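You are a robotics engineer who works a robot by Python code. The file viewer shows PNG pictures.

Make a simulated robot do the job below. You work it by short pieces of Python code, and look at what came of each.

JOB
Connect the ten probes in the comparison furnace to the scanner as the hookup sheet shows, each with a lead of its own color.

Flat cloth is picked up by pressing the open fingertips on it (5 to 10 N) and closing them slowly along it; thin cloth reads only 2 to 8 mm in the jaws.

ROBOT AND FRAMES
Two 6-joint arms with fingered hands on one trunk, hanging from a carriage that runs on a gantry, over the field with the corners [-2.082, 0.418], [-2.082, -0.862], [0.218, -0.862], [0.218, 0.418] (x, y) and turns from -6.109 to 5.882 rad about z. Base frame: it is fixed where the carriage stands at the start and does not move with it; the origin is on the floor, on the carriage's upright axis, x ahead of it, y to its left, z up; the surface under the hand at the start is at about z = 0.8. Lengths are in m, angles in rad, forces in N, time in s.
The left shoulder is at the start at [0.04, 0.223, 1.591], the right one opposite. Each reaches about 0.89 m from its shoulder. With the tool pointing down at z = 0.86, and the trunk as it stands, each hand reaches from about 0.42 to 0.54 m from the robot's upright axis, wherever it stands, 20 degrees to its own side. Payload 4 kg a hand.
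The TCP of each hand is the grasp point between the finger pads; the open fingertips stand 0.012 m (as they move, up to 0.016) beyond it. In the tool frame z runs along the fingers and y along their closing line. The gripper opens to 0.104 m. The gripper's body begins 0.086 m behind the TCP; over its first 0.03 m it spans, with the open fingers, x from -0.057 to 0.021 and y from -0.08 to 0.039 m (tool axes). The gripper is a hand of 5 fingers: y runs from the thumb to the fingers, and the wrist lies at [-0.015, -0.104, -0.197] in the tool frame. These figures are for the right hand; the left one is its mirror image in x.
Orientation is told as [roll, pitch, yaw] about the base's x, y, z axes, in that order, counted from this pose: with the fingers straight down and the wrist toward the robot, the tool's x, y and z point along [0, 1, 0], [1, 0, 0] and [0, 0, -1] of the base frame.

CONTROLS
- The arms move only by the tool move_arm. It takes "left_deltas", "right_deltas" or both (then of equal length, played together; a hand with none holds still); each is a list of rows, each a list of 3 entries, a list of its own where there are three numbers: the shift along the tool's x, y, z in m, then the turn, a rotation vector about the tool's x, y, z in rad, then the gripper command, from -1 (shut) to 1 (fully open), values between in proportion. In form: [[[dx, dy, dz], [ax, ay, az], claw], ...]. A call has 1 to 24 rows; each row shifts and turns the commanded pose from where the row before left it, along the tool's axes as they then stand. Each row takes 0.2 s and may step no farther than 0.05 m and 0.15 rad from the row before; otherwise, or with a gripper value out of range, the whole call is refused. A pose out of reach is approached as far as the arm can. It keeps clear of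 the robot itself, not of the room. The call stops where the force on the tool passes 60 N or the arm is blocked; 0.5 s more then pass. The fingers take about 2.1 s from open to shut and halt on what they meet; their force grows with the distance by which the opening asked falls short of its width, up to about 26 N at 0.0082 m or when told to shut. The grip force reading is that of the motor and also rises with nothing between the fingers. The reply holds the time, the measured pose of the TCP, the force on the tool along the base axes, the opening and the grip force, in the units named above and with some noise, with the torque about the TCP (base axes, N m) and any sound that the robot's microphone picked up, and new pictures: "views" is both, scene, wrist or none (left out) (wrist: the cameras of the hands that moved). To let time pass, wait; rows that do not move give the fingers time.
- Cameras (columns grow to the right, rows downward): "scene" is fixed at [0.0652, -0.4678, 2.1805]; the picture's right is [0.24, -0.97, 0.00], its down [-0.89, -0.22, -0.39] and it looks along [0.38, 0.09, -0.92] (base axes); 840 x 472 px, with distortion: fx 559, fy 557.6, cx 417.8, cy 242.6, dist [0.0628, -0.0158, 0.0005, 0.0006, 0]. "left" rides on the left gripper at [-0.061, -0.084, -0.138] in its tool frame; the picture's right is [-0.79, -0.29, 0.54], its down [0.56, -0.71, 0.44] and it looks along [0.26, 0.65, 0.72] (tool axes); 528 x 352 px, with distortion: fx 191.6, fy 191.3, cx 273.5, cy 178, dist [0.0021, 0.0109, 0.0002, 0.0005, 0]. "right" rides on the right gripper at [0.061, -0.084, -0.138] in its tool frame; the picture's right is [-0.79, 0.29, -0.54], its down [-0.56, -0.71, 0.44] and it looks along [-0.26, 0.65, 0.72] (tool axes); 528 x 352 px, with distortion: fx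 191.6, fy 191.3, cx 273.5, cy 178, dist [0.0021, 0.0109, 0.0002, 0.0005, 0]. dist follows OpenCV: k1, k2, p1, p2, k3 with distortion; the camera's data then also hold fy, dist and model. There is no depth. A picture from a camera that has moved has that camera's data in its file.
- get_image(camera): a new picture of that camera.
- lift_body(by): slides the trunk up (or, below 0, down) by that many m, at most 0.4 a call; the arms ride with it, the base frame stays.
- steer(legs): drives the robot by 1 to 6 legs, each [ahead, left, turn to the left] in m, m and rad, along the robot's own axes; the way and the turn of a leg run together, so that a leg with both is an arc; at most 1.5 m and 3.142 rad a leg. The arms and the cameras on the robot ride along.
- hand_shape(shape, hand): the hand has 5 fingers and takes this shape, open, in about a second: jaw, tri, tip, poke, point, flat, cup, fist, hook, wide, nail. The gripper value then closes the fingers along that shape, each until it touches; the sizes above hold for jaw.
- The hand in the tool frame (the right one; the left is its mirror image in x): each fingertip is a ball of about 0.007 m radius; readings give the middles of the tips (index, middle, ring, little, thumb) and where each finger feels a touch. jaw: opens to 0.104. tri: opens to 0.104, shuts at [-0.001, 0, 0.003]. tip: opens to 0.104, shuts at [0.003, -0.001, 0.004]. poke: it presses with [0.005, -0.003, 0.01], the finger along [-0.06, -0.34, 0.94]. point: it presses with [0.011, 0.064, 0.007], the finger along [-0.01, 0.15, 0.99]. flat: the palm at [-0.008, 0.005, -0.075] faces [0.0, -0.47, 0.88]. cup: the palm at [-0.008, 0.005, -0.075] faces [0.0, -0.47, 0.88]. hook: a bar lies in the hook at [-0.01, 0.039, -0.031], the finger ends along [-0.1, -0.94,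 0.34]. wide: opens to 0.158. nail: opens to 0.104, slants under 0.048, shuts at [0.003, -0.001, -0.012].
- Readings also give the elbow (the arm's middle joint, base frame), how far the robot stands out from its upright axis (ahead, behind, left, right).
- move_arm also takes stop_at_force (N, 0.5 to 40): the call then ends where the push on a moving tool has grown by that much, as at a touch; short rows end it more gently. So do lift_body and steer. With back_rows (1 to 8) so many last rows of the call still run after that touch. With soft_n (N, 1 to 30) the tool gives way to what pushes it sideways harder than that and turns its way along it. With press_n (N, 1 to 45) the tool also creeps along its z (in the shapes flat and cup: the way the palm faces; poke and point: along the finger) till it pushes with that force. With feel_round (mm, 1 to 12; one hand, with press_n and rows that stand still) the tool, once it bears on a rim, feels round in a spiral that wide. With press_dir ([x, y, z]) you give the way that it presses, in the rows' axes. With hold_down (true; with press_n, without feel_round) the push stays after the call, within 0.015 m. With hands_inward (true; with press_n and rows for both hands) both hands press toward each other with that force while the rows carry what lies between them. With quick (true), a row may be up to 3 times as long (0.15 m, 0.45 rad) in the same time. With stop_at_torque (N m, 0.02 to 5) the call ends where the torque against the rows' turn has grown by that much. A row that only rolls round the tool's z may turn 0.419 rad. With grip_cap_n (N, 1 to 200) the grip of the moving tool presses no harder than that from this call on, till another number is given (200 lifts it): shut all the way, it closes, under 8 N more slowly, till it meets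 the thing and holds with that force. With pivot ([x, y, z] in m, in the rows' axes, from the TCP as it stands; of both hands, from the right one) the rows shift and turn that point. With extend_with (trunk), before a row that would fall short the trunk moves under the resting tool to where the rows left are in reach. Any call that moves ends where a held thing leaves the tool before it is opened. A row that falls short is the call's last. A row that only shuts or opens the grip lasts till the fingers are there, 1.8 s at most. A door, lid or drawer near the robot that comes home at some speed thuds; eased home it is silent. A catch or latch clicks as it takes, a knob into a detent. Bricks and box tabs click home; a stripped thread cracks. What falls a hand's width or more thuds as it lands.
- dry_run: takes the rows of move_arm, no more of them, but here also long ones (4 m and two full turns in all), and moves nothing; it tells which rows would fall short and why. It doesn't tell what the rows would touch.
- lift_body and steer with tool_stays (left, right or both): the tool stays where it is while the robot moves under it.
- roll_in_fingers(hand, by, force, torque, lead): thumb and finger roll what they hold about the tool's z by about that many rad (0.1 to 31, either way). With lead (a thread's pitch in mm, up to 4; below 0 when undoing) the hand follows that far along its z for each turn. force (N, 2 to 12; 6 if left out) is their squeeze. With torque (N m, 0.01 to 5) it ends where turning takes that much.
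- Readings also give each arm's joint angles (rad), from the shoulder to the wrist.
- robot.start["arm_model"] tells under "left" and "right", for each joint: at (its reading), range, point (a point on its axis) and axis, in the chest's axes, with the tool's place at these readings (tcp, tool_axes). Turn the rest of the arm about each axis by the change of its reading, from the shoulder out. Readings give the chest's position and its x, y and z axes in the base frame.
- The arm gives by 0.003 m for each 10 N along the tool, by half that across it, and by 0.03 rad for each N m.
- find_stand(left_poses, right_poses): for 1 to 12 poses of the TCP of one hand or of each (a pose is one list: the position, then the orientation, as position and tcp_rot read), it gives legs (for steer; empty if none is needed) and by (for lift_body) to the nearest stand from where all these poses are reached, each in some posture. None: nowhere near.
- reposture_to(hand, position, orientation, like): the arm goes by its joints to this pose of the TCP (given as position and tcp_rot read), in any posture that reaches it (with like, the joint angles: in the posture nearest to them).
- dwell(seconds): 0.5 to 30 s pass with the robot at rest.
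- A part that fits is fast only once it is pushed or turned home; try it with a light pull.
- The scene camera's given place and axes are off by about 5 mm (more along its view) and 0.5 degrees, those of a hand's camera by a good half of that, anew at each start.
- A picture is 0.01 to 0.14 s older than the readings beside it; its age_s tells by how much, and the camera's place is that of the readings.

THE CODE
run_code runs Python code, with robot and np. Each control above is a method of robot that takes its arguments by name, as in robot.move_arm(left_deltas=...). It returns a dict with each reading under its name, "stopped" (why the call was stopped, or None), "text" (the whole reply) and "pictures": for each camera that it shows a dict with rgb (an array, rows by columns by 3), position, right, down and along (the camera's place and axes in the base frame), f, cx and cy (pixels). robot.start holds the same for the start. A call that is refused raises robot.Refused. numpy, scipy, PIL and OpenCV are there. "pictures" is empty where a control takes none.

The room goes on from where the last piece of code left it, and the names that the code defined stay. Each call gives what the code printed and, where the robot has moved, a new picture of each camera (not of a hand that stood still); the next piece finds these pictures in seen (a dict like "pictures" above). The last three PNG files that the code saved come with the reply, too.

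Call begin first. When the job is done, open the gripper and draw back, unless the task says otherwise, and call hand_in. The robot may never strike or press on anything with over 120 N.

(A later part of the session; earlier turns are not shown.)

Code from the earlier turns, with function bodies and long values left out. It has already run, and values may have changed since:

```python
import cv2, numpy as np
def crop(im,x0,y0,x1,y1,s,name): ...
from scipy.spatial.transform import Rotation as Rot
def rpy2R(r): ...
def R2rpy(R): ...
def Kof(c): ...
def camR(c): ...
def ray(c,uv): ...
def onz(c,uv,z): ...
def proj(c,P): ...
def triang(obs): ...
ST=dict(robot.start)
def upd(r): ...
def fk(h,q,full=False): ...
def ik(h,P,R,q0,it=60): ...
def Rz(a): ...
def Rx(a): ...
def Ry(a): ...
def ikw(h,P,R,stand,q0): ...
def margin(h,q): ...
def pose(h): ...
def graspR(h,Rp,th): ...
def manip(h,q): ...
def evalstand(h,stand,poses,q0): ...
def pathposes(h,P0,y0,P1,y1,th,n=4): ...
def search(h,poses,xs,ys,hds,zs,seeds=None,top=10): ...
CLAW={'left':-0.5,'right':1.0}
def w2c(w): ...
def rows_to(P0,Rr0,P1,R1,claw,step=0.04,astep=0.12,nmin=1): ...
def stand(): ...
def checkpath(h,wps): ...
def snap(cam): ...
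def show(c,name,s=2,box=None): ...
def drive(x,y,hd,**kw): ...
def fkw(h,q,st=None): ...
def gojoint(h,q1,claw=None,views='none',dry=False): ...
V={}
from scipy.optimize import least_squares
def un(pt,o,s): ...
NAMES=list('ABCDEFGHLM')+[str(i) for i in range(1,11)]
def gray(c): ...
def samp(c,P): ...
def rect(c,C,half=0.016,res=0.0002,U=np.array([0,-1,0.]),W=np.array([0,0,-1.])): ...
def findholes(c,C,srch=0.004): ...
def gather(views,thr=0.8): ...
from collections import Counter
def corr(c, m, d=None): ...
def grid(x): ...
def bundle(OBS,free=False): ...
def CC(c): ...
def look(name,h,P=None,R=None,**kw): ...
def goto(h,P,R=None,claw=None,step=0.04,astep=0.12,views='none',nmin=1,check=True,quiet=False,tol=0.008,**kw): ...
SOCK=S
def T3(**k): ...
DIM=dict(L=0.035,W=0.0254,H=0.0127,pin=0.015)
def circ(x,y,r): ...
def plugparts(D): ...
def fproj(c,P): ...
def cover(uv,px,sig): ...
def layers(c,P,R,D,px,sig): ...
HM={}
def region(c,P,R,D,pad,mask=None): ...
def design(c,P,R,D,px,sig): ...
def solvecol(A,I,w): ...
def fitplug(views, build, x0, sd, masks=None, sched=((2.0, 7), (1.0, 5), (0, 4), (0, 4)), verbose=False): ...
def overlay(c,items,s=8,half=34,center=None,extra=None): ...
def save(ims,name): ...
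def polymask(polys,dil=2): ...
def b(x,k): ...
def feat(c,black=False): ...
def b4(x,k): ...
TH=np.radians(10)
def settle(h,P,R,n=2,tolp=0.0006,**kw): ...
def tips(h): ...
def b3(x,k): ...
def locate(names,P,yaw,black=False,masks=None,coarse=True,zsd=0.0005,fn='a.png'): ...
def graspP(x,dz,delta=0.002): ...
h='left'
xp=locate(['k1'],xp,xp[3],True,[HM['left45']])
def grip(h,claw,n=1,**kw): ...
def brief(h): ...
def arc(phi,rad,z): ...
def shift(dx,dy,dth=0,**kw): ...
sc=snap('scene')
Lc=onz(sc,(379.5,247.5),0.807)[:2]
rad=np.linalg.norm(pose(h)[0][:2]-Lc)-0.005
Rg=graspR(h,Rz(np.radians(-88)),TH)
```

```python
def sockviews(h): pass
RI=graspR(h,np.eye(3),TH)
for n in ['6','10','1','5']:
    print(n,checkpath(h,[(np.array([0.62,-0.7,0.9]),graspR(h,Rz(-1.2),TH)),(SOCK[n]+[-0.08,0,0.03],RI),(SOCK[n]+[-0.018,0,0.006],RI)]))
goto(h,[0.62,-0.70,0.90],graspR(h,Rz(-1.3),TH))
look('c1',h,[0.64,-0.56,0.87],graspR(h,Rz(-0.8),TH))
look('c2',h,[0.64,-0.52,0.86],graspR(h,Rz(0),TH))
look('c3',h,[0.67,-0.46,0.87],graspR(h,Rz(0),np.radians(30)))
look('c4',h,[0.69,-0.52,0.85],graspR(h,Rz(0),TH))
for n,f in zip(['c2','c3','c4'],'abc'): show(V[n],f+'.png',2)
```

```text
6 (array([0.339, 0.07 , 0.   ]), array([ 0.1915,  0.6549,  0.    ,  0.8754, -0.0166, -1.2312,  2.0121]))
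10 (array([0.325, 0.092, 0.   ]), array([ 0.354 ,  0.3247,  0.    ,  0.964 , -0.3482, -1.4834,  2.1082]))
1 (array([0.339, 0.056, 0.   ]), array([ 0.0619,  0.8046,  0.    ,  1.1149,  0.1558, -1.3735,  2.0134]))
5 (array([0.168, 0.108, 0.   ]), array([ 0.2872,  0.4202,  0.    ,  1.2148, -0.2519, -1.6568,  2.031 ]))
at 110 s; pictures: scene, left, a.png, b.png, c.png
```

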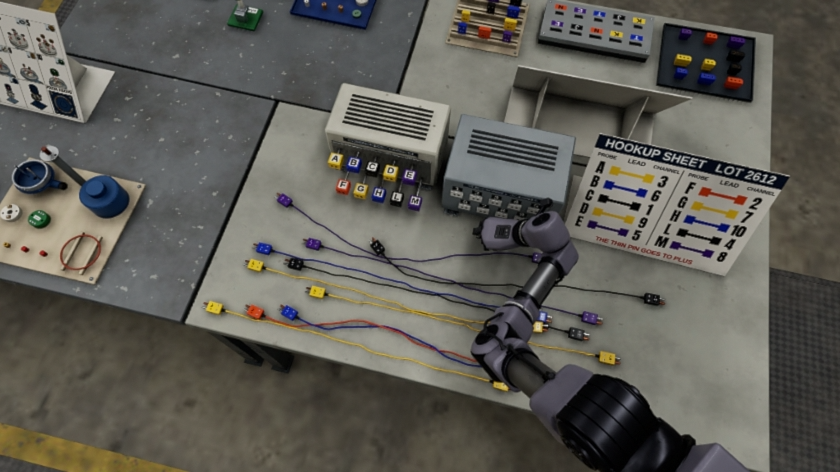

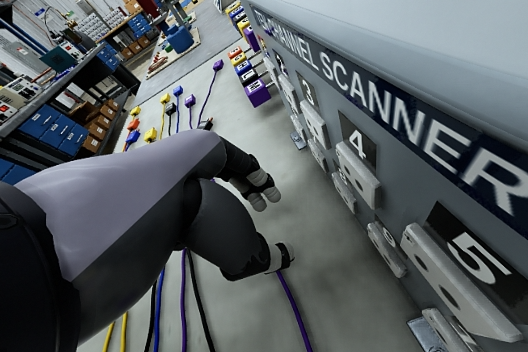

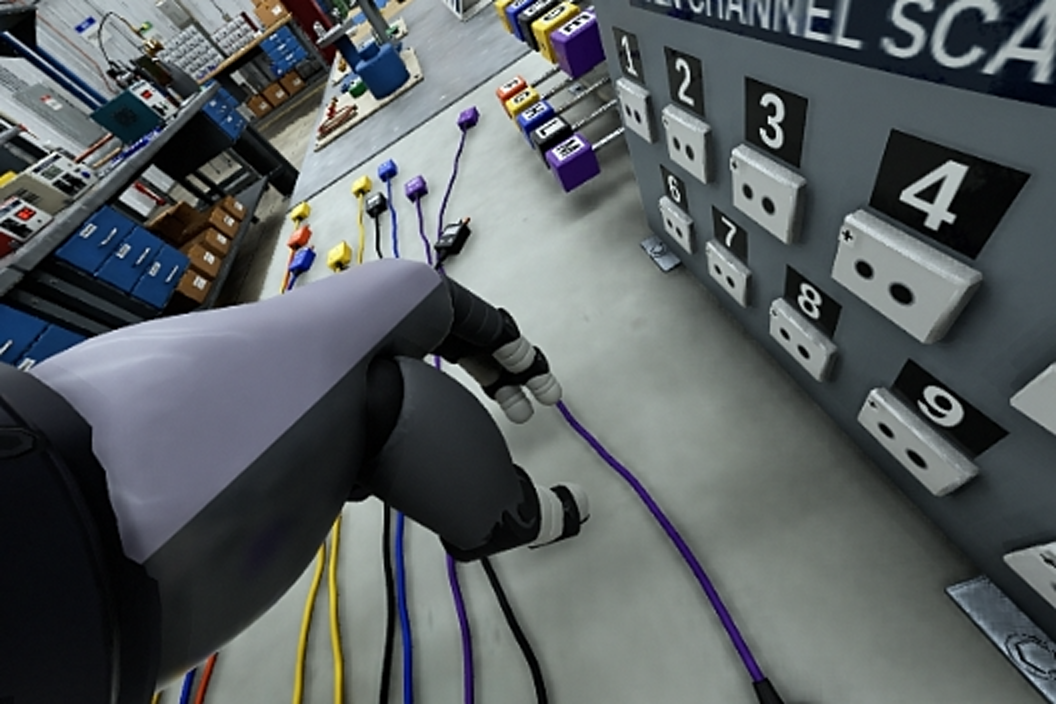

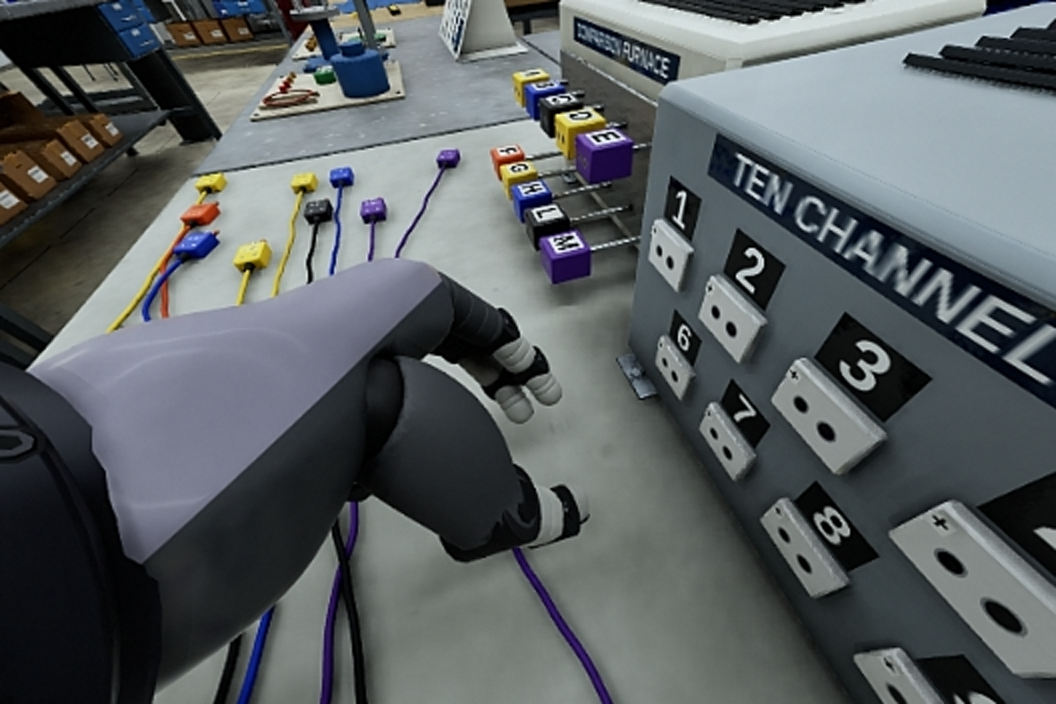

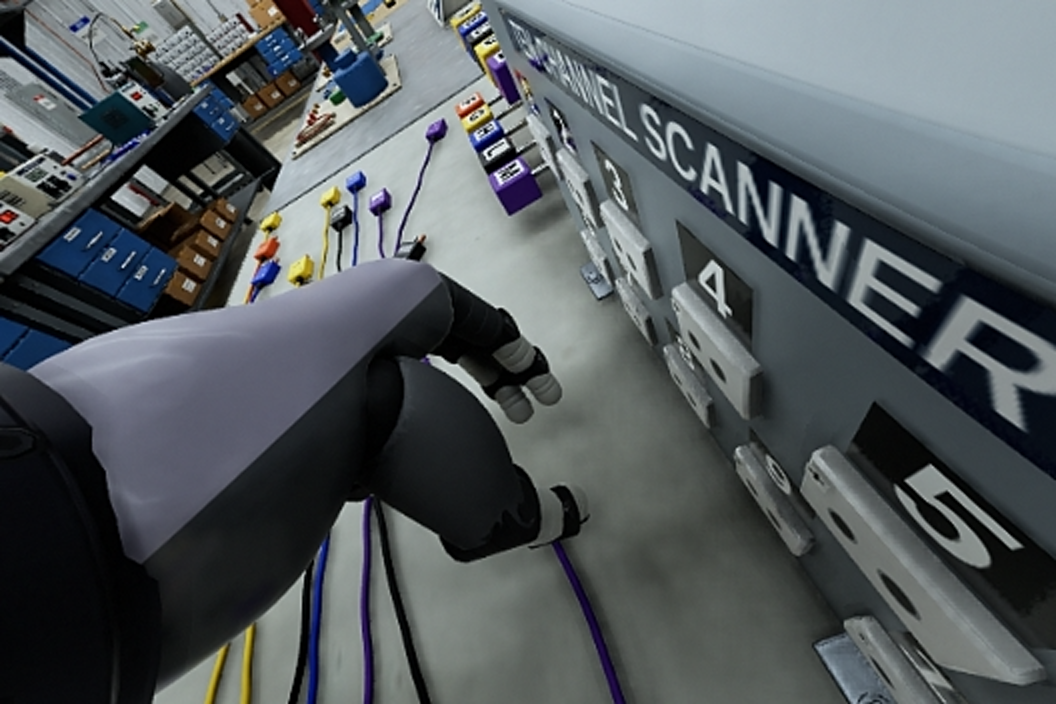

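```python
def gather(views,thr=0.8,srch=0.004):
    O=[]
    for v in views:
        c=CC(V[v])
        for n in NAMES:
            d=SOCK[n]-c['position']
            if d[0]/np.linalg.norm(d)<0.25: continue
            f=findholes(c,SOCK[n],srch)
            if f and f[0]>thr: O.append((v,n,f[1],f[0]))
    return O
CAL=['p1','p2','p3','p4','s1','s2','s3','s4','g2','g3','c1','c2','c3']
for it in range(2):
    OBS=gather(CAL,srch=0.006 if it==0 else 0.003);print(Counter(o[0] for o in OBS))
    SOCK,MOUNT,xb=bundle(OBS)
xq=locate(['k1','k2','g1','g3'],xp,xp[3],True,[HM['left45']]*4,coarse=False,zsd=0.01,fn=None)
xq=locate(['g1','g2','g3'],[0.6737,-0.6449],-1.577,False,[HM['left45']]*3,coarse=False,zsd=0.01,fn=None)
```

```text
Counter({'s2': 14, 'p3': 13, 's1': 12, 's4': 10, 'c1': 10, 'p2': 9, 's3': 8, 'c2': 8, 'c3': 8, 'p1': 7, 'p4': 7, 'g2': 7, 'g3': 5})
rms px 0.06693693938418085 max 0.2886974578614456
grid [ 0.7579 -0.0696  0.9037 -0.0002  0.7539 -0.3996  0.9036  0.0003 -0.04  ] 
sd [0.0005 0.0003 0.0006 0.0012 0.0003 0.0003 0.0006 0.001  0.0001 0.0004 0.0004 0.0005 0.0009 0.0008 0.0007 0.003  0.003  0.003  0.006  0.006  0.006 ]
{'left': array([ 0.0026, -0.0022,  0.0006,  0.003 ,  0.0021, -0.0009]), 'right': array([ 0., -0., -0., -0.,  0., -0.])}
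{'c1': [0.1, 0.3, 0.4, -0.2, -2.2, 0.3], 'c2': [-0.8, -0.1, 0.2, -0.2, 0.7, -0.8], 'c3': [0.2, 0.1, -0.6, -0.9, 0.1, 1.1], 'g2': [-0.2, -0.2, -0.1, 0.2, 0.9, 0.5], 'g3': [0.1, -0.3, 0.1, -0.3, -1.1, -2.5], 'p1': [0.1, -0.5, -0.1, -0.6, 0.1, -0.6], 'p2': [-0.1, 0.3, -0.0, 0.8, 0.5, -0.6], 'p3': [-0.0, 0.2, 0.1, 0.8, -2.3, 0.8], 'p4': [0.0, -0.5, 0.1, -0.7, -0.2, -0.1], 's1': [0.5, 0.4, -0.1, -0.3, -0.5, 1.7], 's2': [-0.3, -0.1, -0.2, -0.2, 0.9, -0.8], 's3': [0.6, 0.1, -0.6, 0.3, -0.1, -0.1], 's4': [-1.2, 0.0, 0.5, -0.3, -0.4, 0.3]}
Counter({'s2': 14, 'p3': 13, 's1': 12, 's4': 10, 'c1': 10, 'p2': 9, 's3': 8, 'c2': 8, 'c3': 8, 'p1': 7, 'p4': 7, 'g2': 7, 'g3': 5})
rms px 0.06453670332639756 max 0.3046206819736597
grid [ 0.7581 -0.0696  0.9037 -0.0005  0.7539 -0.3996  0.9037  0.0003 -0.0401] 
sd [0.0005 0.0003 0.0006 0.0012 0.0003 0.0002 0.0006 0.001  0.0001 0.0004 0.0004 0.0005 0.0009 0.0008 0.0007 0.003  0.003  0.003  0.006  0.006  0.006 ]
{'left': array([ 0.0027, -0.0022,  0.0006,  0.0033,  0.002 , -0.0009]), 'right': array([-0.,  0.,  0., -0., -0.,  0.])}
{'c1': [0.1, 0.2, 0.5, -0.2, -2.0, 0.3], 'c2': [-0.6, -0.2, 0.1, 0.1, 1.2, -0.4], 'c3': [0.2, 0.1, -0.5, -1.2, -0.1, 0.8], 'g2': [-0.2, -0.1, -0.1, -0.0, 0.8, 0.4], 'g3': [0.1, -0.3, 0.1, -0.1, -1.3, -2.5], 'p1': [0.1, -0.6, -0.2, -0.5, 0.2, -0.5], 'p2': [-0.1, 0.2, 0.0, 1.0, 0.4, -0.4], 'p3': [-0.0, 0.2, 0.1, 0.9, -2.2, 0.8], 'p4': [0.0, -0.6, 0.1, -0.6, -0.2, -0.1], 's1': [0.5, 0.4, -0.0, -0.4, -0.4, 1.7], 's2': [-0.3, -0.1, -0.2, -0.1, 0.8, -0.8], 's3': [0.5, 0.1, -0.4, -0.0, -0.1, -0.3], 's4': [-1.3, 0.1, 0.6, -0.5, -0.4, 0.1]}
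plug [ 0.7089 -0.8528  0.8044 -1.5886] rms 8.8
plug [ 0.6751 -0.6459  0.8036 -1.5788] rms 5.2
at 110 s; pictures: none, as the robot has not moved
```

```python
ZP=0.804
HM['leftC']=polymask([np.array([(-400,-100),(330,60),(450,230),(495,300),(497,345),(465,395),(400,410),(400,560),(470,560),(530,590),(560,650),(555,700),(500,760),(390,830),(100,915),(-400,1100)])/8+[220,160]],1)
HM['left']=polymask([np.array([(0,360),(390,258),(445,275),(510,310),(562,385),(560,402),(535,405),(528,420),(505,420),(495,400),(520,470),(540,485),(575,482),(590,505),(580,530),(460,562),(440,540),(360,500),(160,704),(0,704)])/2],2)
ZT={'left':0.8135,'right':0.8135}
def hover(h,name,P,yaw,black=False,th=None,back=0.028,z=0.85,coarse=True,fn='a.png',side=0.0):
    th=TH if th is None else th
    Rp=Rz(yaw);Rg=graspR(h,Rp,th);Ph=np.array([P[0],P[1],z])-Rp[:,0]*back+Rp[:,1]*side
    look(name,h,Ph,Rg,claw=w2c(0.038))
    return locate([name],P,yaw,black,[HM[h]],coarse=coarse,fn=fn)
HELD={}
def pick(h,xp,th=None,delta=0.002,cap=14,w=0.038,name='t'):
    th=TH if th is None else th
    Rg=graspR(h,Rz(xp[3]),th)
    goto(h,graspP(xp,0.835,delta),Rg,claw=w2c(w),step=0.015)
    goto(h,graspP(xp,0.826,delta),Rg,step=0.005,stop_at_force=3)
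    settle(h,graspP(xp,0.826,delta),Rg)
    r=goto(h,graspP(xp,0.806,delta),Rg,step=0.002,stop_at_force=2.0,quiet=True)
    z=pose(h)[0][2];print('touch z',z,[l for l in r['text'].split('\n') if l.startswith(h+'_touch')])
    if z>ZT[h]+0.002: raise Exception('touched high')
    grip(h,-1,2,grip_cap_n=cap);brief(h)
    P,R=pose(h)
    HELD[h]=(R.T@(np.array([xp[0],xp[1],ZP])-P),R.T@Rz(xp[3]))
    goto(h,P+[0,0,0.03],R,step=0.01)
def camtool(c):
    # camera in the tool frame (nominal mount plus calibration)
    h=c['hand'];c2=dict(c);c2['position']=CT[h][0];c2['right'],c2['down'],c2['along']=CT[h][1].T
    return corr(c2,MOUNT[h])
def meanmount(h):
    vs=[v for v in V.values() if v['hand']==h and v.get('good',True)]
    p=np.array([v['tcp'][1].T@(v['position']-v['tcp'][0]) for v in vs]);r=Rot.from_matrix([v['tcp'][1].T@camR(v) for v in vs])
    print('mount',p.mean(0),p.std(0),(r*r.mean().inv()).as_rotvec().std(0));return p.mean(0),r.mean().as_matrix()
for n in ['p1','p2','p3','p4','s1','s2','s3','s4']: V[n]['good']=False
CT={'left':meanmount('left')}
def inhand(h,name,black=False,fn='a.png',sd=(0.002,0.002,0.0006,0.02,0.02,0.05),keep=True):
    c=camtool(V[name]);p0,r0=HELD[h]
    def bb(x,k): return p0+r0@x[:3],r0@Rot.from_rotvec(x[3:]).as_matrix(),DIM
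    x,s,rms=fitplug([feat(c,black)],bb,np.zeros(6),sd,[HM[h+'C']],sched=((1.0,4),(0,3),(0,3)))
    print('inhand d(mm,mrad)',np.round(x*1000,1),'sd',np.round(s*1000,1),'rms',round(rms,1))
    if fn: save([overlay(c,[(p0,r0)],s=10,half=28),overlay(c,[bb(x,0)],s=10,half=28)],fn)
    return bb(x,0)[:2]
goto(h,[0.65,-0.54,0.88],graspR(h,Rz(-0.3),TH))
goto(h,[0.66,-0.60,0.88],graspR(h,Rz(-1.4),TH))
xp=hover(h,'h1',(0.675,-0.645),-1.58,fn='b.png')
pick(h,xp)
look('i1',h)
HN=inhand(h,'i1')
```

```text
mount [-0.0613 -0.0842 -0.1367] [0.0009 0.0007 0.0007] [0.0014 0.0016 0.0017]
plug [ 0.6745 -0.6472  0.8039 -1.5799] rms 4.8
touch z 0.8141 ['left_touch: [-, [0.0129, 0.0242, 0.0125], -, -, -]']
left pos [0.6746, -0.6462, 0.8137] rot [-0.178, 0.006, -0.008] F [0.1, 0.1, 0.3] T [0.01, -0.02, -0.04] w 0.0221 gf 13.9
  tips [[-0.0071, 0.0169, 0.0032], [0.0103, 0.0169, 0.0026], [-0.0003, -0.0184, 0.0027]] ['left_mean force: [0.24, 0.19, 0.91]', 'left_touch: [[-0.0074, 0.0122, 0.0041], [0.0108, 0.0122, 0.0037], -, -, [0.0004, -0.013, 0.0031]]']
inhand d(mm,mrad) [-0.3  0.1 -0.1  3.1  6.6 16.6] sd [ 0.2  0.4  0.6 18.4 16.9 13.2] rms 5.1
at 123 s; pictures: scene, left, b.png, a.png
```

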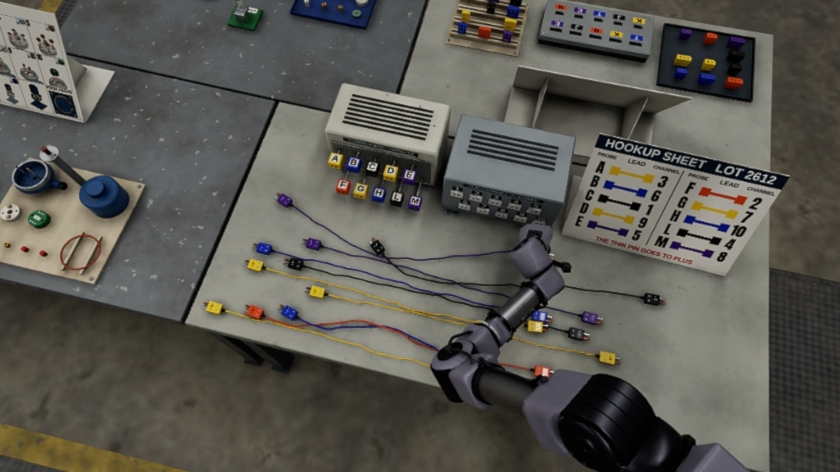

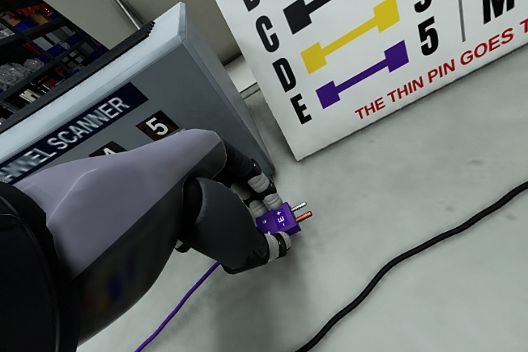

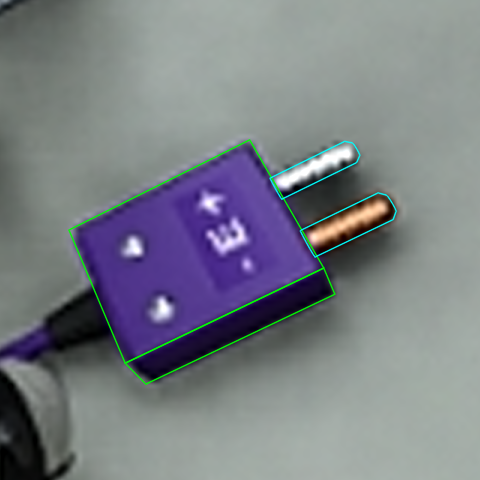

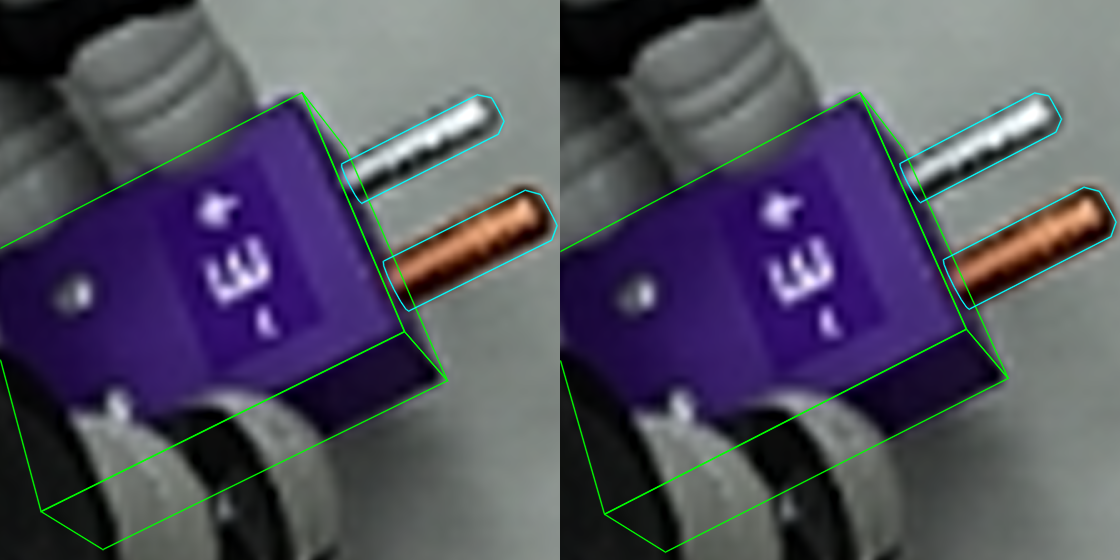

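```python
def toolfor(h,Pp,Rp,held=None):
    p,r=held or HELD[h];R=Rp@r.T;return np.array(Pp)-R@p,R
def plugnow(h,held=None):
    p,r=held or HELD[h];P,R=pose(h);return P+R@p,R@r
TIPX=DIM['L']/2+DIM['pin']
goto(h,*toolfor(h,[0.655,-0.60,0.86],Rz(-1.1)),step=0.02)
goto(h,*toolfor(h,[0.655,SOCK['8'][1],0.85],Rz(0)),step=0.02)
for i in range(5):
    c=look('tmp',h);P,R=c['tcp'];print(P,R2rpy(R),c['position'],R.T@(c['position']-P),Rot.from_matrix(CT[h][1].T@R.T@camR(c)).as_rotvec())
V['i2']=V.pop('tmp')
HN=inhand(h,'i2')
```

```text
[ 0.6515 -0.5249  0.8583] [-0.169  0.01   1.563] [ 0.6886 -0.6073  1.0045] [-0.0617 -0.0836 -0.137 ] [0.0018 0.0017 0.002 ]
[ 0.6514 -0.5249  0.8582] [-0.169  0.01   1.563] [ 0.6885 -0.6074  1.0044] [-0.0617 -0.0837 -0.137 ] [0.0019 0.0019 0.0024]
[ 0.6514 -0.5249  0.8582] [-0.169  0.01   1.563] [ 0.6885 -0.6074  1.0044] [-0.0617 -0.0837 -0.137 ] [0.0019 0.0018 0.0024]
[ 0.6514 -0.5249  0.8583] [-0.169  0.01   1.563] [ 0.6885 -0.6074  1.0044] [-0.0616 -0.0837 -0.1369] [0.0019 0.0019 0.0024]
[ 0.6514 -0.5249  0.8583] [-0.169  0.01   1.563] [ 0.6885 -0.6074  1.0044] [-0.0616 -0.0837 -0.1369] [0.002  0.0019 0.0024]
inhand d(mm,mrad) [-0.4 -0.1 -0.1  3.6  8.  11.2] sd [ 0.2  0.4  0.6 18.3 16.4 12.4] rms 4.8
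at 130 s; pictures: scene, left, a.png
```

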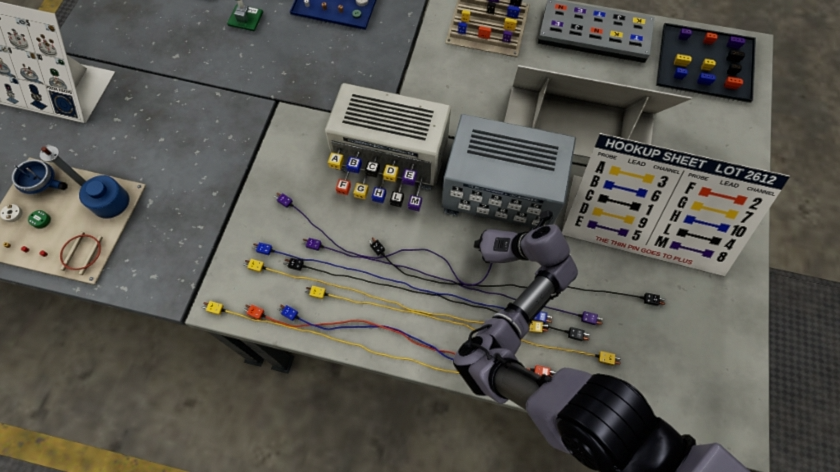

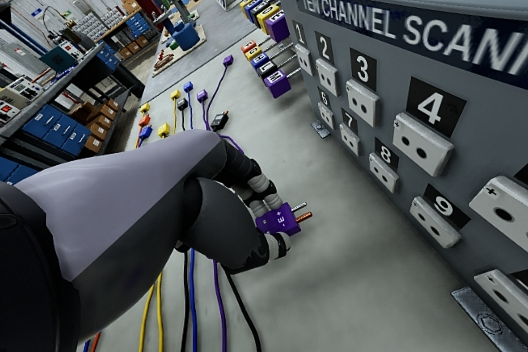

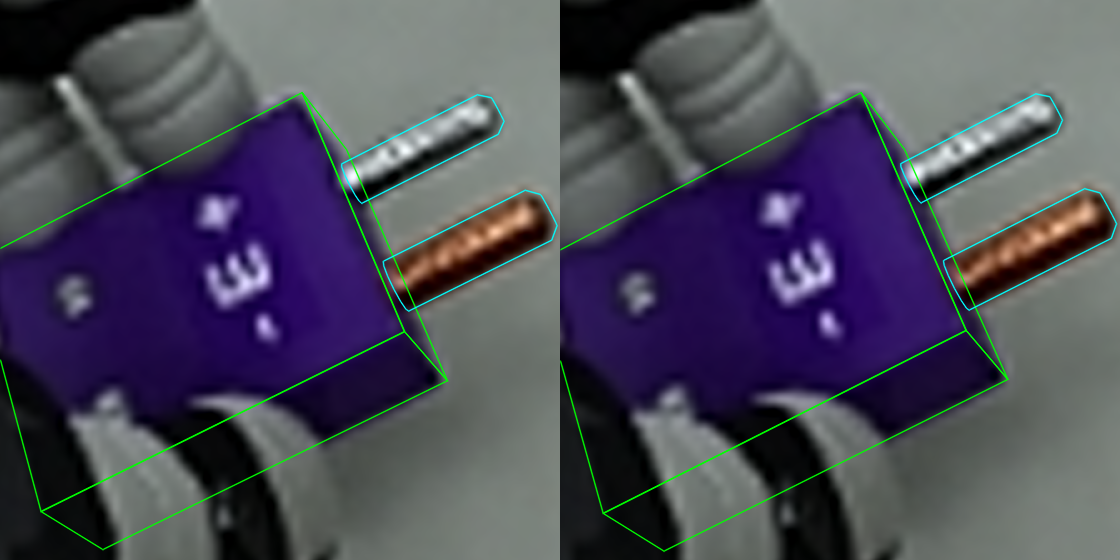

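```python
FULL=set()
def pnp(name,names=None,thr=0.78,srch=0.003):
    c=V[name];h=c['hand'];P,R=c['tcp']
    # start from the mean of the two independent pose readings
    c1=dict(c);Rc=camR(c);R2=R@CT[h][1]
    c1['position']=(c['position']+P+R@CT[h][0])/2
    c1['right'],c1['down'],c1['along']=(Rot.from_rotvec(Rot.from_matrix(R2@Rc.T).as_rotvec()/2).as_matrix()@Rc).T
    c0=corr(c1,MOUNT[h]);ob=[]
    for n in names or NAMES:
        if n in FULL: continue
        d=SOCK[n]-c0['position']
        if d[0]/np.linalg.norm(d)<0.2 or np.linalg.norm(d)>0.33: continue
        f=findholes(c0,SOCK[n],srch)
        if f and f[0]>thr: ob.append((n,f[1]))
    d=np.zeros(6)
    if ob:
        X=np.array([SOCK[o[0]] for o in ob]);U=np.array([o[1] for o in ob])
        s=least_squares(lambda d:np.r_[((proj(corr(c1,MOUNT[h],d),X)-U)/(0.2 if h=='left' else 0.3)).ravel(),d/np.array([6e-4]*3+[1.5e-3]*3)],d,loss='soft_l1',x_scale=1e-3);d=s.x
        print('pnp',[o[0] for o in ob],np.round(d*1000,1),'res',np.round(np.abs(proj(corr(c1,MOUNT[h],d),X)-U).max(),2))
    else: print('pnp: no holes')
    cc=corr(c1,MOUNT[h],d);ct=camtool(c)
    Rt=camR(cc)@camR(ct).T;Pt=cc['position']-Rt@ct['position']
    return Pt,Rt,cc
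def relmove(h,cur,tgt,claw=None,step=0.02,astep=0.1,nmin=1,**kw):
    if claw is None: claw=CLAW[h]
    CLAW[h]=claw
    rows=rows_to(cur[0],cur[1],tgt[0],tgt[1],claw,step,astep,nmin)
    return upd(robot.move_arm(**{h+'_deltas':rows},**kw))
def atgap(h,n,gap,held=None,off=(0,0)): return toolfor(h,SOCK[n]+[-TIPX-gap,off[0],off[1]],np.eye(3),held)
def holecirc(n): return [circ(0,s*0.00555,r)+SOCK[n] for s,r in((1,0.0021),(-1,0.0025))]
def report(h,name,n,fn='a.png',half=45,s=7):
    Pt,Rt,cc=pnp(name);p,r=HELD[h];Pp,Rp=Pt+Rt@p,Rt@r
    print('tip-socket mm',np.round((Pp+Rp[:,0]*TIPX-SOCK[n])*1000,1),'rot mrad',np.round(Rot.from_matrix(Rp).as_rotvec()*1000),'reading-pnp',np.round((V[name]['tcp'][0]-Pt)*1000,1))
    if fn: save([overlay(cc,[(Pp,Rp)],s=s,half=half,center=fproj(cc,((Pp+SOCK[n])/2)[None])[0],extra=holecirc(n))],fn)
    return Pt,Rt
HELD[h]=HN
cur=report(h,'i2','8',half=70,s=6)
relmove(h,cur,atgap(h,'8',0.035))
look('i3',h);cur=report(h,'i3','8','b.png',half=60)
relmove(h,cur,atgap(h,'8',0.005),step=0.01)
look('i4',h);cur2=report(h,'i4','8','c.png')
```

```text
pnp ['2', '3', '4', '7', '8', '9'] [ 0.9  0.1  0.6 -0.3  0.2 -1.4] res 0.42
tip-socket mm [-68.3   0.    5. ] rot mrad [-0. 17. -1.] reading-pnp [-1.3 -0.5 -0.7]
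pnp ['4', '5'] [-0.6 -0.1 -0.3 -0.2  0.3  0.3] res 0.05
tip-socket mm [-34.5   1.2   0. ] rot mrad [ 4. -1.  8.] reading-pnp [1.3 0.2 0.7]
pnp: no holes
tip-socket mm [-5.7 -0.3  0.6] rot mrad [ 4.  0. -1.] reading-pnp [-0.5  0.5  0.1]
at 132 s; pictures: scene, left, a.png, b.png, c.png
```

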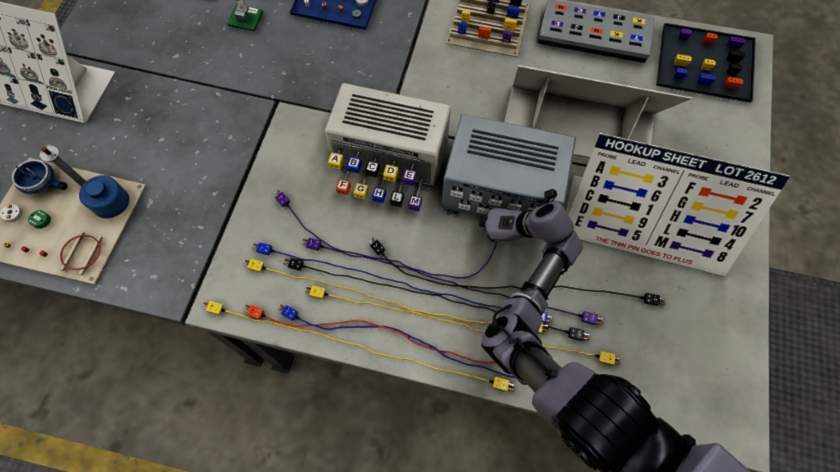

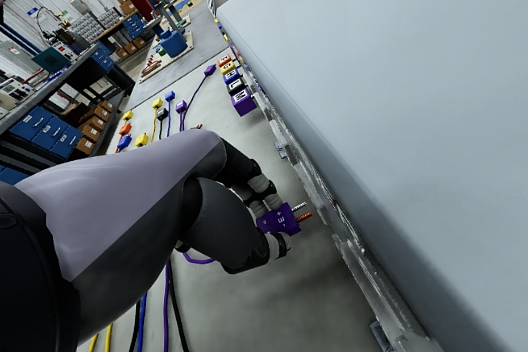

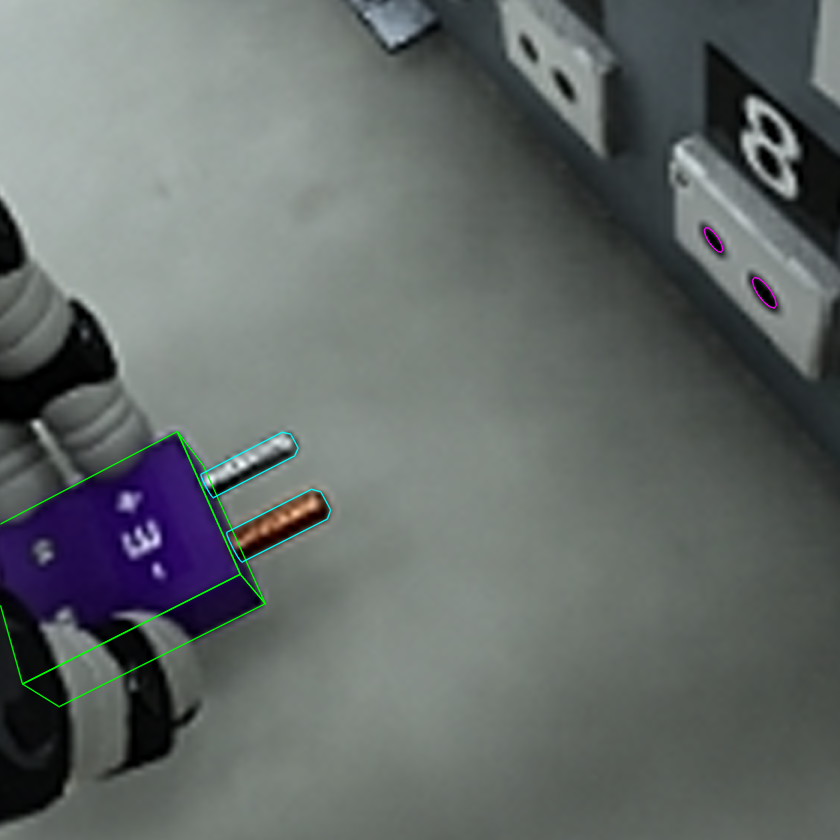

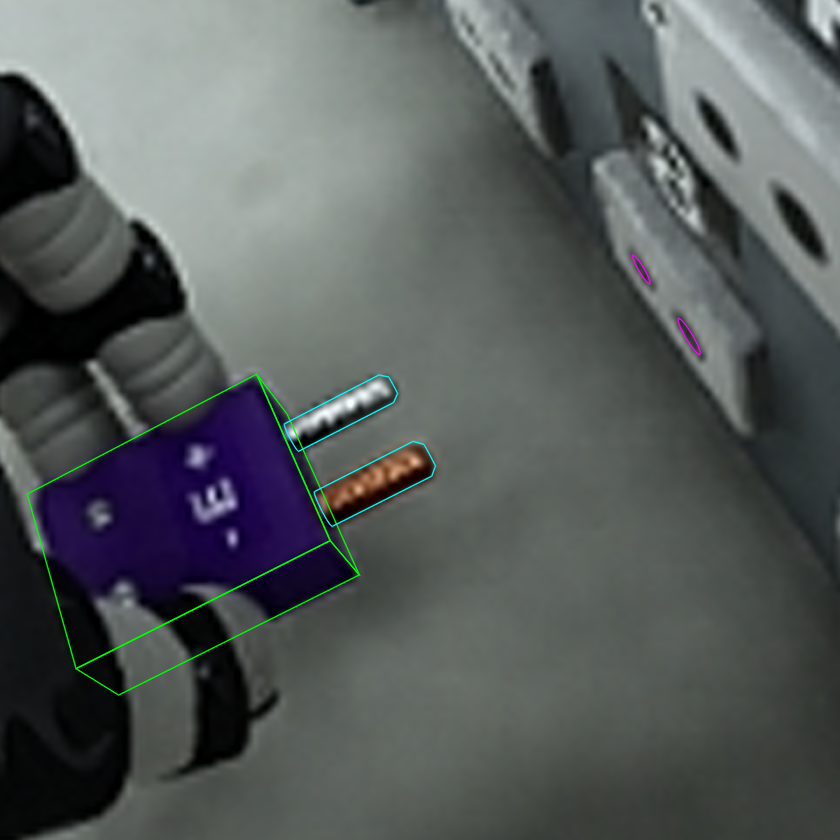

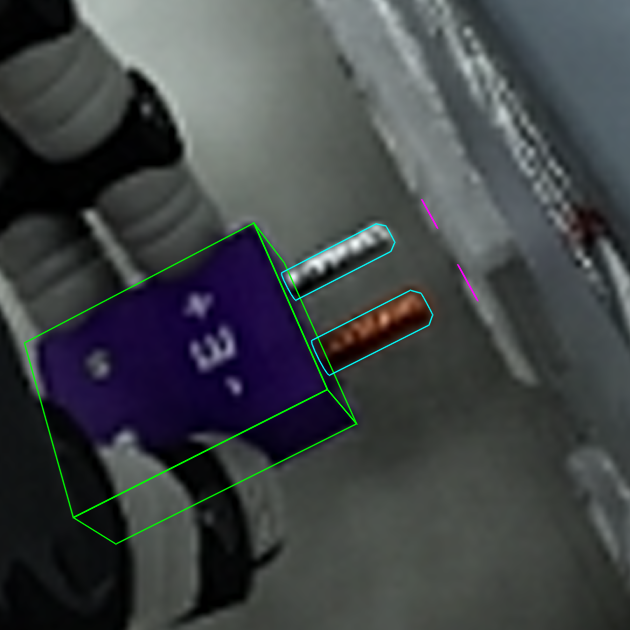

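```python
def nudge(h,d,rv=(0,0,0),n=1,still=2,claw=None,**kw):
    P,R=pose(h)
    if claw is None: claw=CLAW[h]
    CLAW[h]=claw
    rows=[[(R.T@np.array(d,float)/n).tolist(),(R.T@np.array(rv,float)/n).tolist(),float(claw)]]*n+[[[0,0,0],[0,0,0],float(claw)]]*still
    return upd(robot.move_arm(**{h+'_deltas':rows},**kw))
def meanF(h,r): return np.array(r.get(h+'_mean force',r[h+'_ft_force']))
def sounds(r): return [l for l in r['text'].split('\n') if not l.startswith(('left','right','time','trunk','robot x','stands out','chest'))]
def tipoff(h,n):
    Pp,Rp=plugnow(h);return np.round((Pp+Rp[:,0]*TIPX-SOCK[n])*1000,1)
for i in range(13):
    r=nudge(h,[0.002,0,0],still=3);F=meanF(h,r)
    print(i,tipoff(h,'8'),F,r[h+'_ft_torque'],sounds(r))
    if np.linalg.norm(F)>9: break
look('i5',h);cur2=report(h,'i5','8','c.png')
```

```text
0 [-3.3  0.6  0.5] [ 0.16  0.08 -0.47] [0.04, -0.01, 0.04] []
1 [-0.9 -0.9 -0.1] [ 0.02 -0.27 -0.02] [0.01, -0.02, -0.04] []
2 [-1.  -1.9  1.4] [-1.95  0.34 -0.21] [-0.01, 0.01, 0.04] []
3 [-0.6 -1.6  1.2] [-4.62  0.22  0.32] [-0.01, 0.01, 0.04] []
4 [ 1.   0.4 -1.6] [-7.53 -0.26  1.15] [0.02, 0.0, 0.03] []
5 [ 1.3  0.5 -1.6] [-9.79 -0.04  0.67] [-0.02, 0.04, 0.04] []
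pnp: no holes
tip-socket mm [ 1.5 -0.3 -1.4] rot mrad [-5.  5.  2.] reading-pnp [-0.2  0.8 -0. ]
at 138 s; pictures: scene, left, c.png
```

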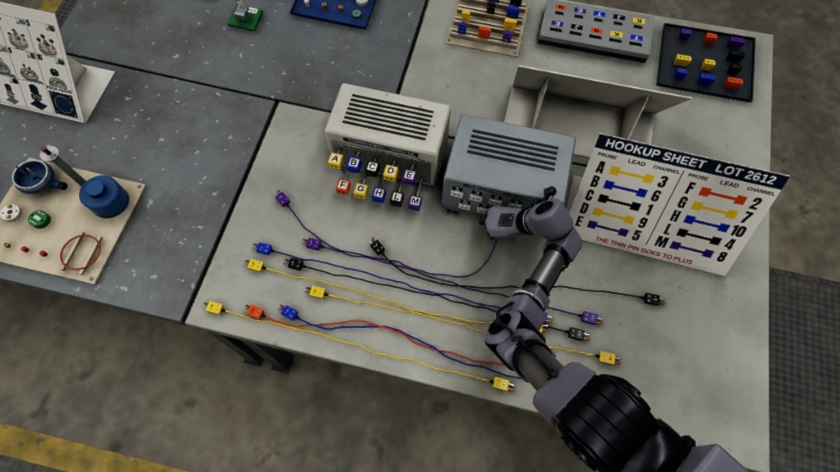

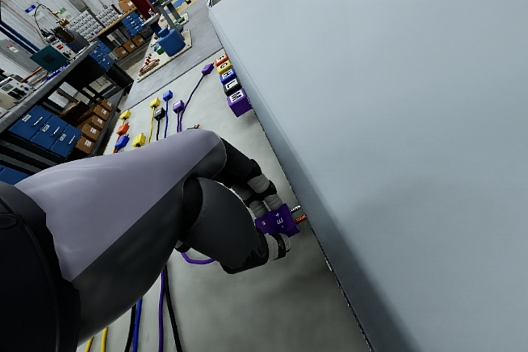

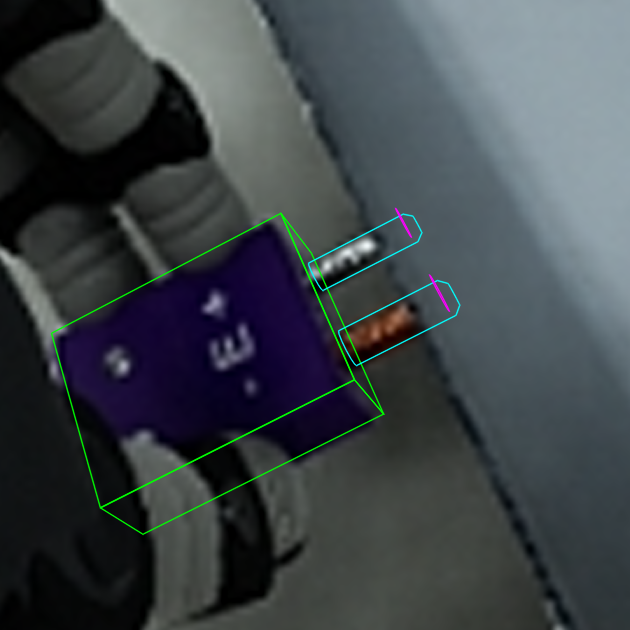

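```python
r=nudge(h,[-0.010,0,0],n=2,still=3);print(tipoff(h,'8'),meanF(h,r))
look('i6',h);HN=inhand(h,'i6')
grip(h,-1,1,grip_cap_n=20)
P,R=pose(h)
r=upd(robot.move_arm(left_deltas=[[[0,0,0],[0,0,0],-1]]*4,press_n=10,press_dir=(R.T@[1,0,0]).tolist(),feel_round=3))
print(tipoff(h,'8'),meanF(h,r),sounds(r));brief(h)
look('i7',h);cur2=report(h,'i7','8','c.png')
```

```text
[-3.8 -0.8  0.3] [ 0.08  0.01 -0.41]
inhand d(mm,mrad) [ 0.7 -0.4 -0.1  1.3  2.8 41.4] sd [ 0.2  0.4  0.6 18.6 17.4 13.1] rms 5.1
[10.1  0.9 -2. ] [-3.88  1.44 -0.65] ['the left tool went since the first touch: [0.0062, 0.001, -0.001]', 'stopped in row 4 (left hand): it sank and bears again, or is held from two sides; the commanded pose is now the measured one']
left pos [0.7311, -0.524, 0.8523] rot [-0.162, -0.004, 1.57] F [-6.1, 0.4, 1.1] T [-0.02, 0.01, 0.02] w 0.0195 gf 19.5
  tips [[-0.0068, 0.0154, 0.0043], [0.01, 0.0162, 0.004], [0.0006, -0.018, 0.0032]] ['left_mean force: [-3.88, 1.44, -0.65]', 'left_touch: [[-0.0067, 0.0125, 0.0041], [0.0109, 0.012, 0.0027], -, -, [0.0011, -0.0142, 0.0031]]']
pnp: no holes
tip-socket mm [10.7  1.5 -2.1] rot mrad [14. 24.  9.] reading-pnp [-0.8 -0.7  0.4]
at 147 s; pictures: scene, left, a.png, c.png
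```

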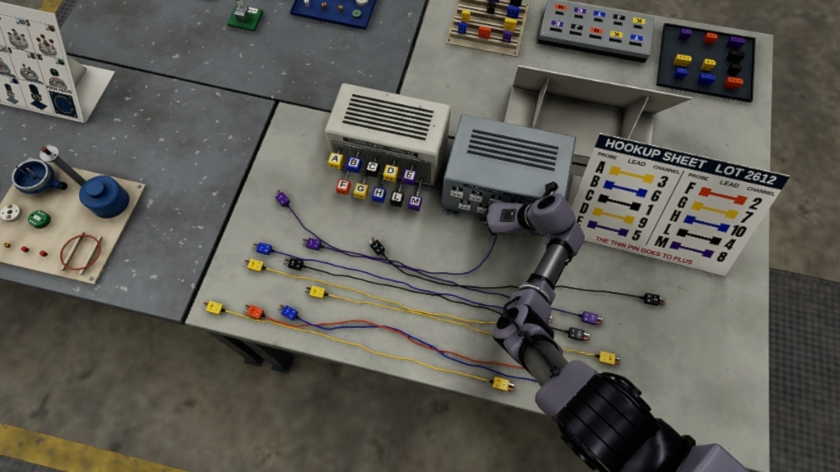

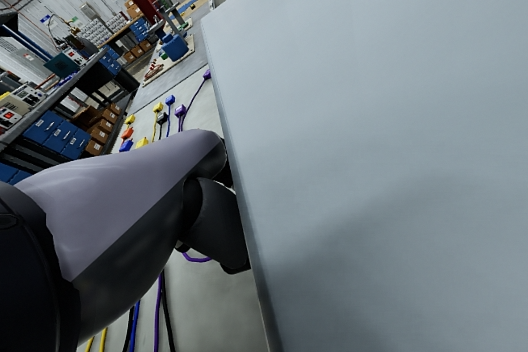

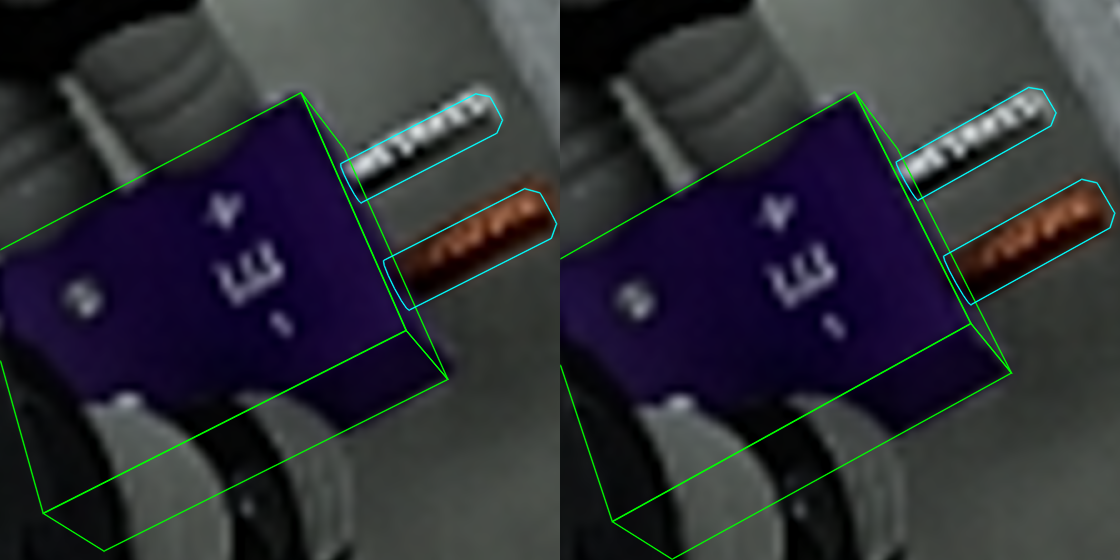

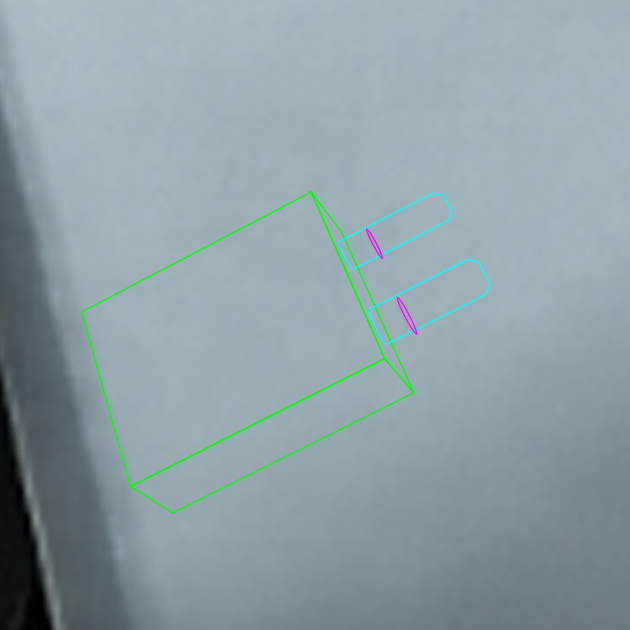

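```python
grip(h,-1,1,grip_cap_n=26)
for i in range(12):
    r=nudge(h,[0.002,0,0],still=3);F=meanF(h,r)
    print(i,tipoff(h,'8'),F,r[h+'_ft_torque'],sounds(r),r.get(h+'_touch'))
    if np.linalg.norm(F)>19: break
```

```text
0 [10.1  0.8 -2.3] [-8.6  -0.85  1.24] [0.0, -0.01, 0.0] [] [[-0.0069, 0.012, 0.004], [0.0111, 0.0118, 0.0034], None, None, [0.0017, -0.0135, 0.0032]]
1 [13.2  2.4 -2.2] [-10.9   -0.98   1.21] [-0.02, -0.01, -0.07] [] [[-0.0067, 0.0125, 0.0036], [0.0103, 0.0123, 0.0031], None, None, [0.0011, -0.0143, 0.0034]]
2 [14.1  1.1 -0.6] [-9.47 -0.63  0.74] [-0.02, 0.02, -0.02] ['heard: snap'] [[-0.007, 0.0115, 0.0045], [0.0098, 0.0109, 0.0018], None, None, [0.0007, -0.0134, 0.003]]
3 [15.3  1.2 -2.3] [-10.96  -0.99   2.2 ] [-0.02, -0.02, -0.07] [] [[-0.0074, 0.0126, 0.0038], [0.0102, 0.0122, 0.003], None, None, [-0.0005, -0.0136, 0.0033]]
4 [15.8  1.6 -2.6] [-14.57  -1.16   3.02] [-0.01, 0.01, -0.03] [] [[-0.007, 0.0112, 0.0035], [0.0101, 0.012, 0.0028], None, None, [0.0012, -0.0142, 0.0027]]
5 [16.7  1.9 -2.5] [-17.82  -1.83   4.4 ] [-0.03, 0.05, 0.17] [] [[-0.0068, 0.011, 0.0031], [0.0104, 0.0119, 0.0035], None, None, [0.0016, -0.0143, 0.0023]]
6 [17.6  2.2 -2.4] [-18.95  -1.13   4.8 ] [-0.03, 0.09, 0.15] [] [[-0.0074, 0.0108, 0.0037], [0.0098, 0.0121, 0.0028], None, None, [0.0029, -0.0141, 0.0017]]
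at 154 s; pictures: scene, left
```

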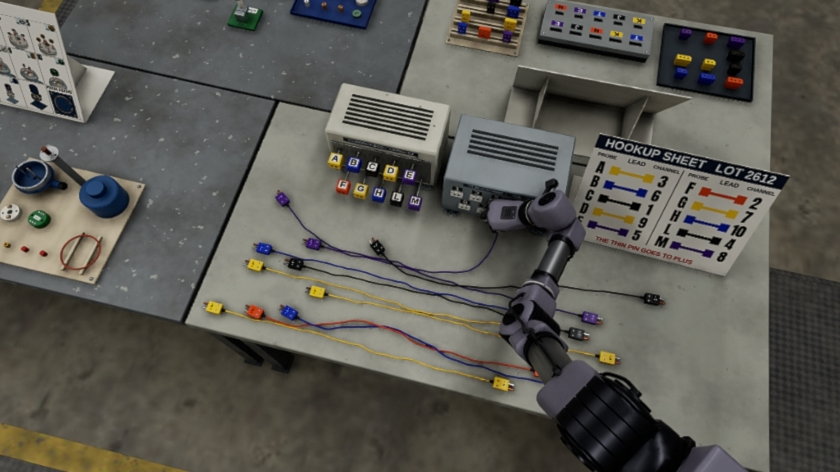

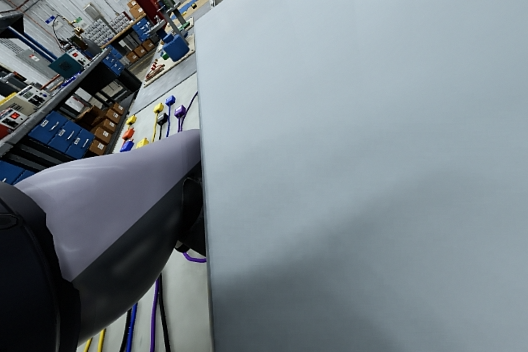

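```python
def unload(h,target=0.0,n=5,k=0.00062,verbose=True):
    r=nudge(h,[0,0,0],still=3);F=meanF(h,r)
    for i in range(n):
        e=F-[target,0,0]
        if np.linalg.norm(e)<1.0: break
        r=nudge(h,np.clip(e*k,-0.008,0.008),still=3);F=meanF(h,r)
        if verbose: print('  ',F,pose(h)[0],sounds(r))
    return F
unload(h);print(tipoff(h,'8'),ST['left_tcp_rot'])
r=nudge(h,[-0.002,0,0],still=3);print('pull',meanF(h,r),tipoff(h,'8'),sounds(r))
r=nudge(h,[0.002,0,0],still=3);print(meanF(h,r),tipoff(h,'8'))
grip(h,w2c(0.033),2);brief(h)
P,R=pose(h)
goto(h,P+[-0.006,0,0.02],R,step=0.005,stop_at_force=4)
goto(h,P+[-0.04,0,0.04],R,step=0.015)
look('v1',h,P+[-0.085,-0.0,0.035],graspR(h,Rz(-0.2),np.radians(15)))
FULL.add('8')
def seated(n): return SOCK[n]-[DIM['L']/2,0,0],np.eye(3)
Pt,Rt,cc=pnp('v1');save([overlay(cc,[seated('8')],s=8,half=45)],'a.png')
```

```text
[-4.91  1.99 -5.7 ] [ 0.7376 -0.5228  0.8539] []
   [-0.58 -0.96 -1.73] [ 0.7373 -0.5226  0.8534] []
   [-0.5  -0.54  1.2 ] [ 0.7371 -0.5234  0.8531] []
   [-0.2   0.16  0.48] [ 0.7371 -0.5234  0.8532] []
[16.1  1.5 -1.1] [-0.162, -0.003, 1.572]
pull [ 4.59  1.33 -3.57] [15.8  0.6 -1.6] []
[ 1.75  0.59 -1.46] [16.1  0.7 -1.9]
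left pos [0.7366, -0.5243, 0.8526] rot [-0.162, -0.003, 1.57] F [0.6, 0.3, -0.2] T [-0.01, 0.05, -0.02] w 0.0331 gf 0.1
  tips [[-0.0071, 0.0241, 0.0036], [0.0099, 0.024, 0.0049], [0.0003, -0.0241, 0.003]] ['left_mean force: [0.24, 0.27, -0.15]']
pnp ['1', '2', '3', '4', '5', '6', '7', '9', '10'] [ 0.4 -0.4  0.2 -0.3  0.  -1.5] res 0.14
at 166 s; pictures: scene, left, a.png
```

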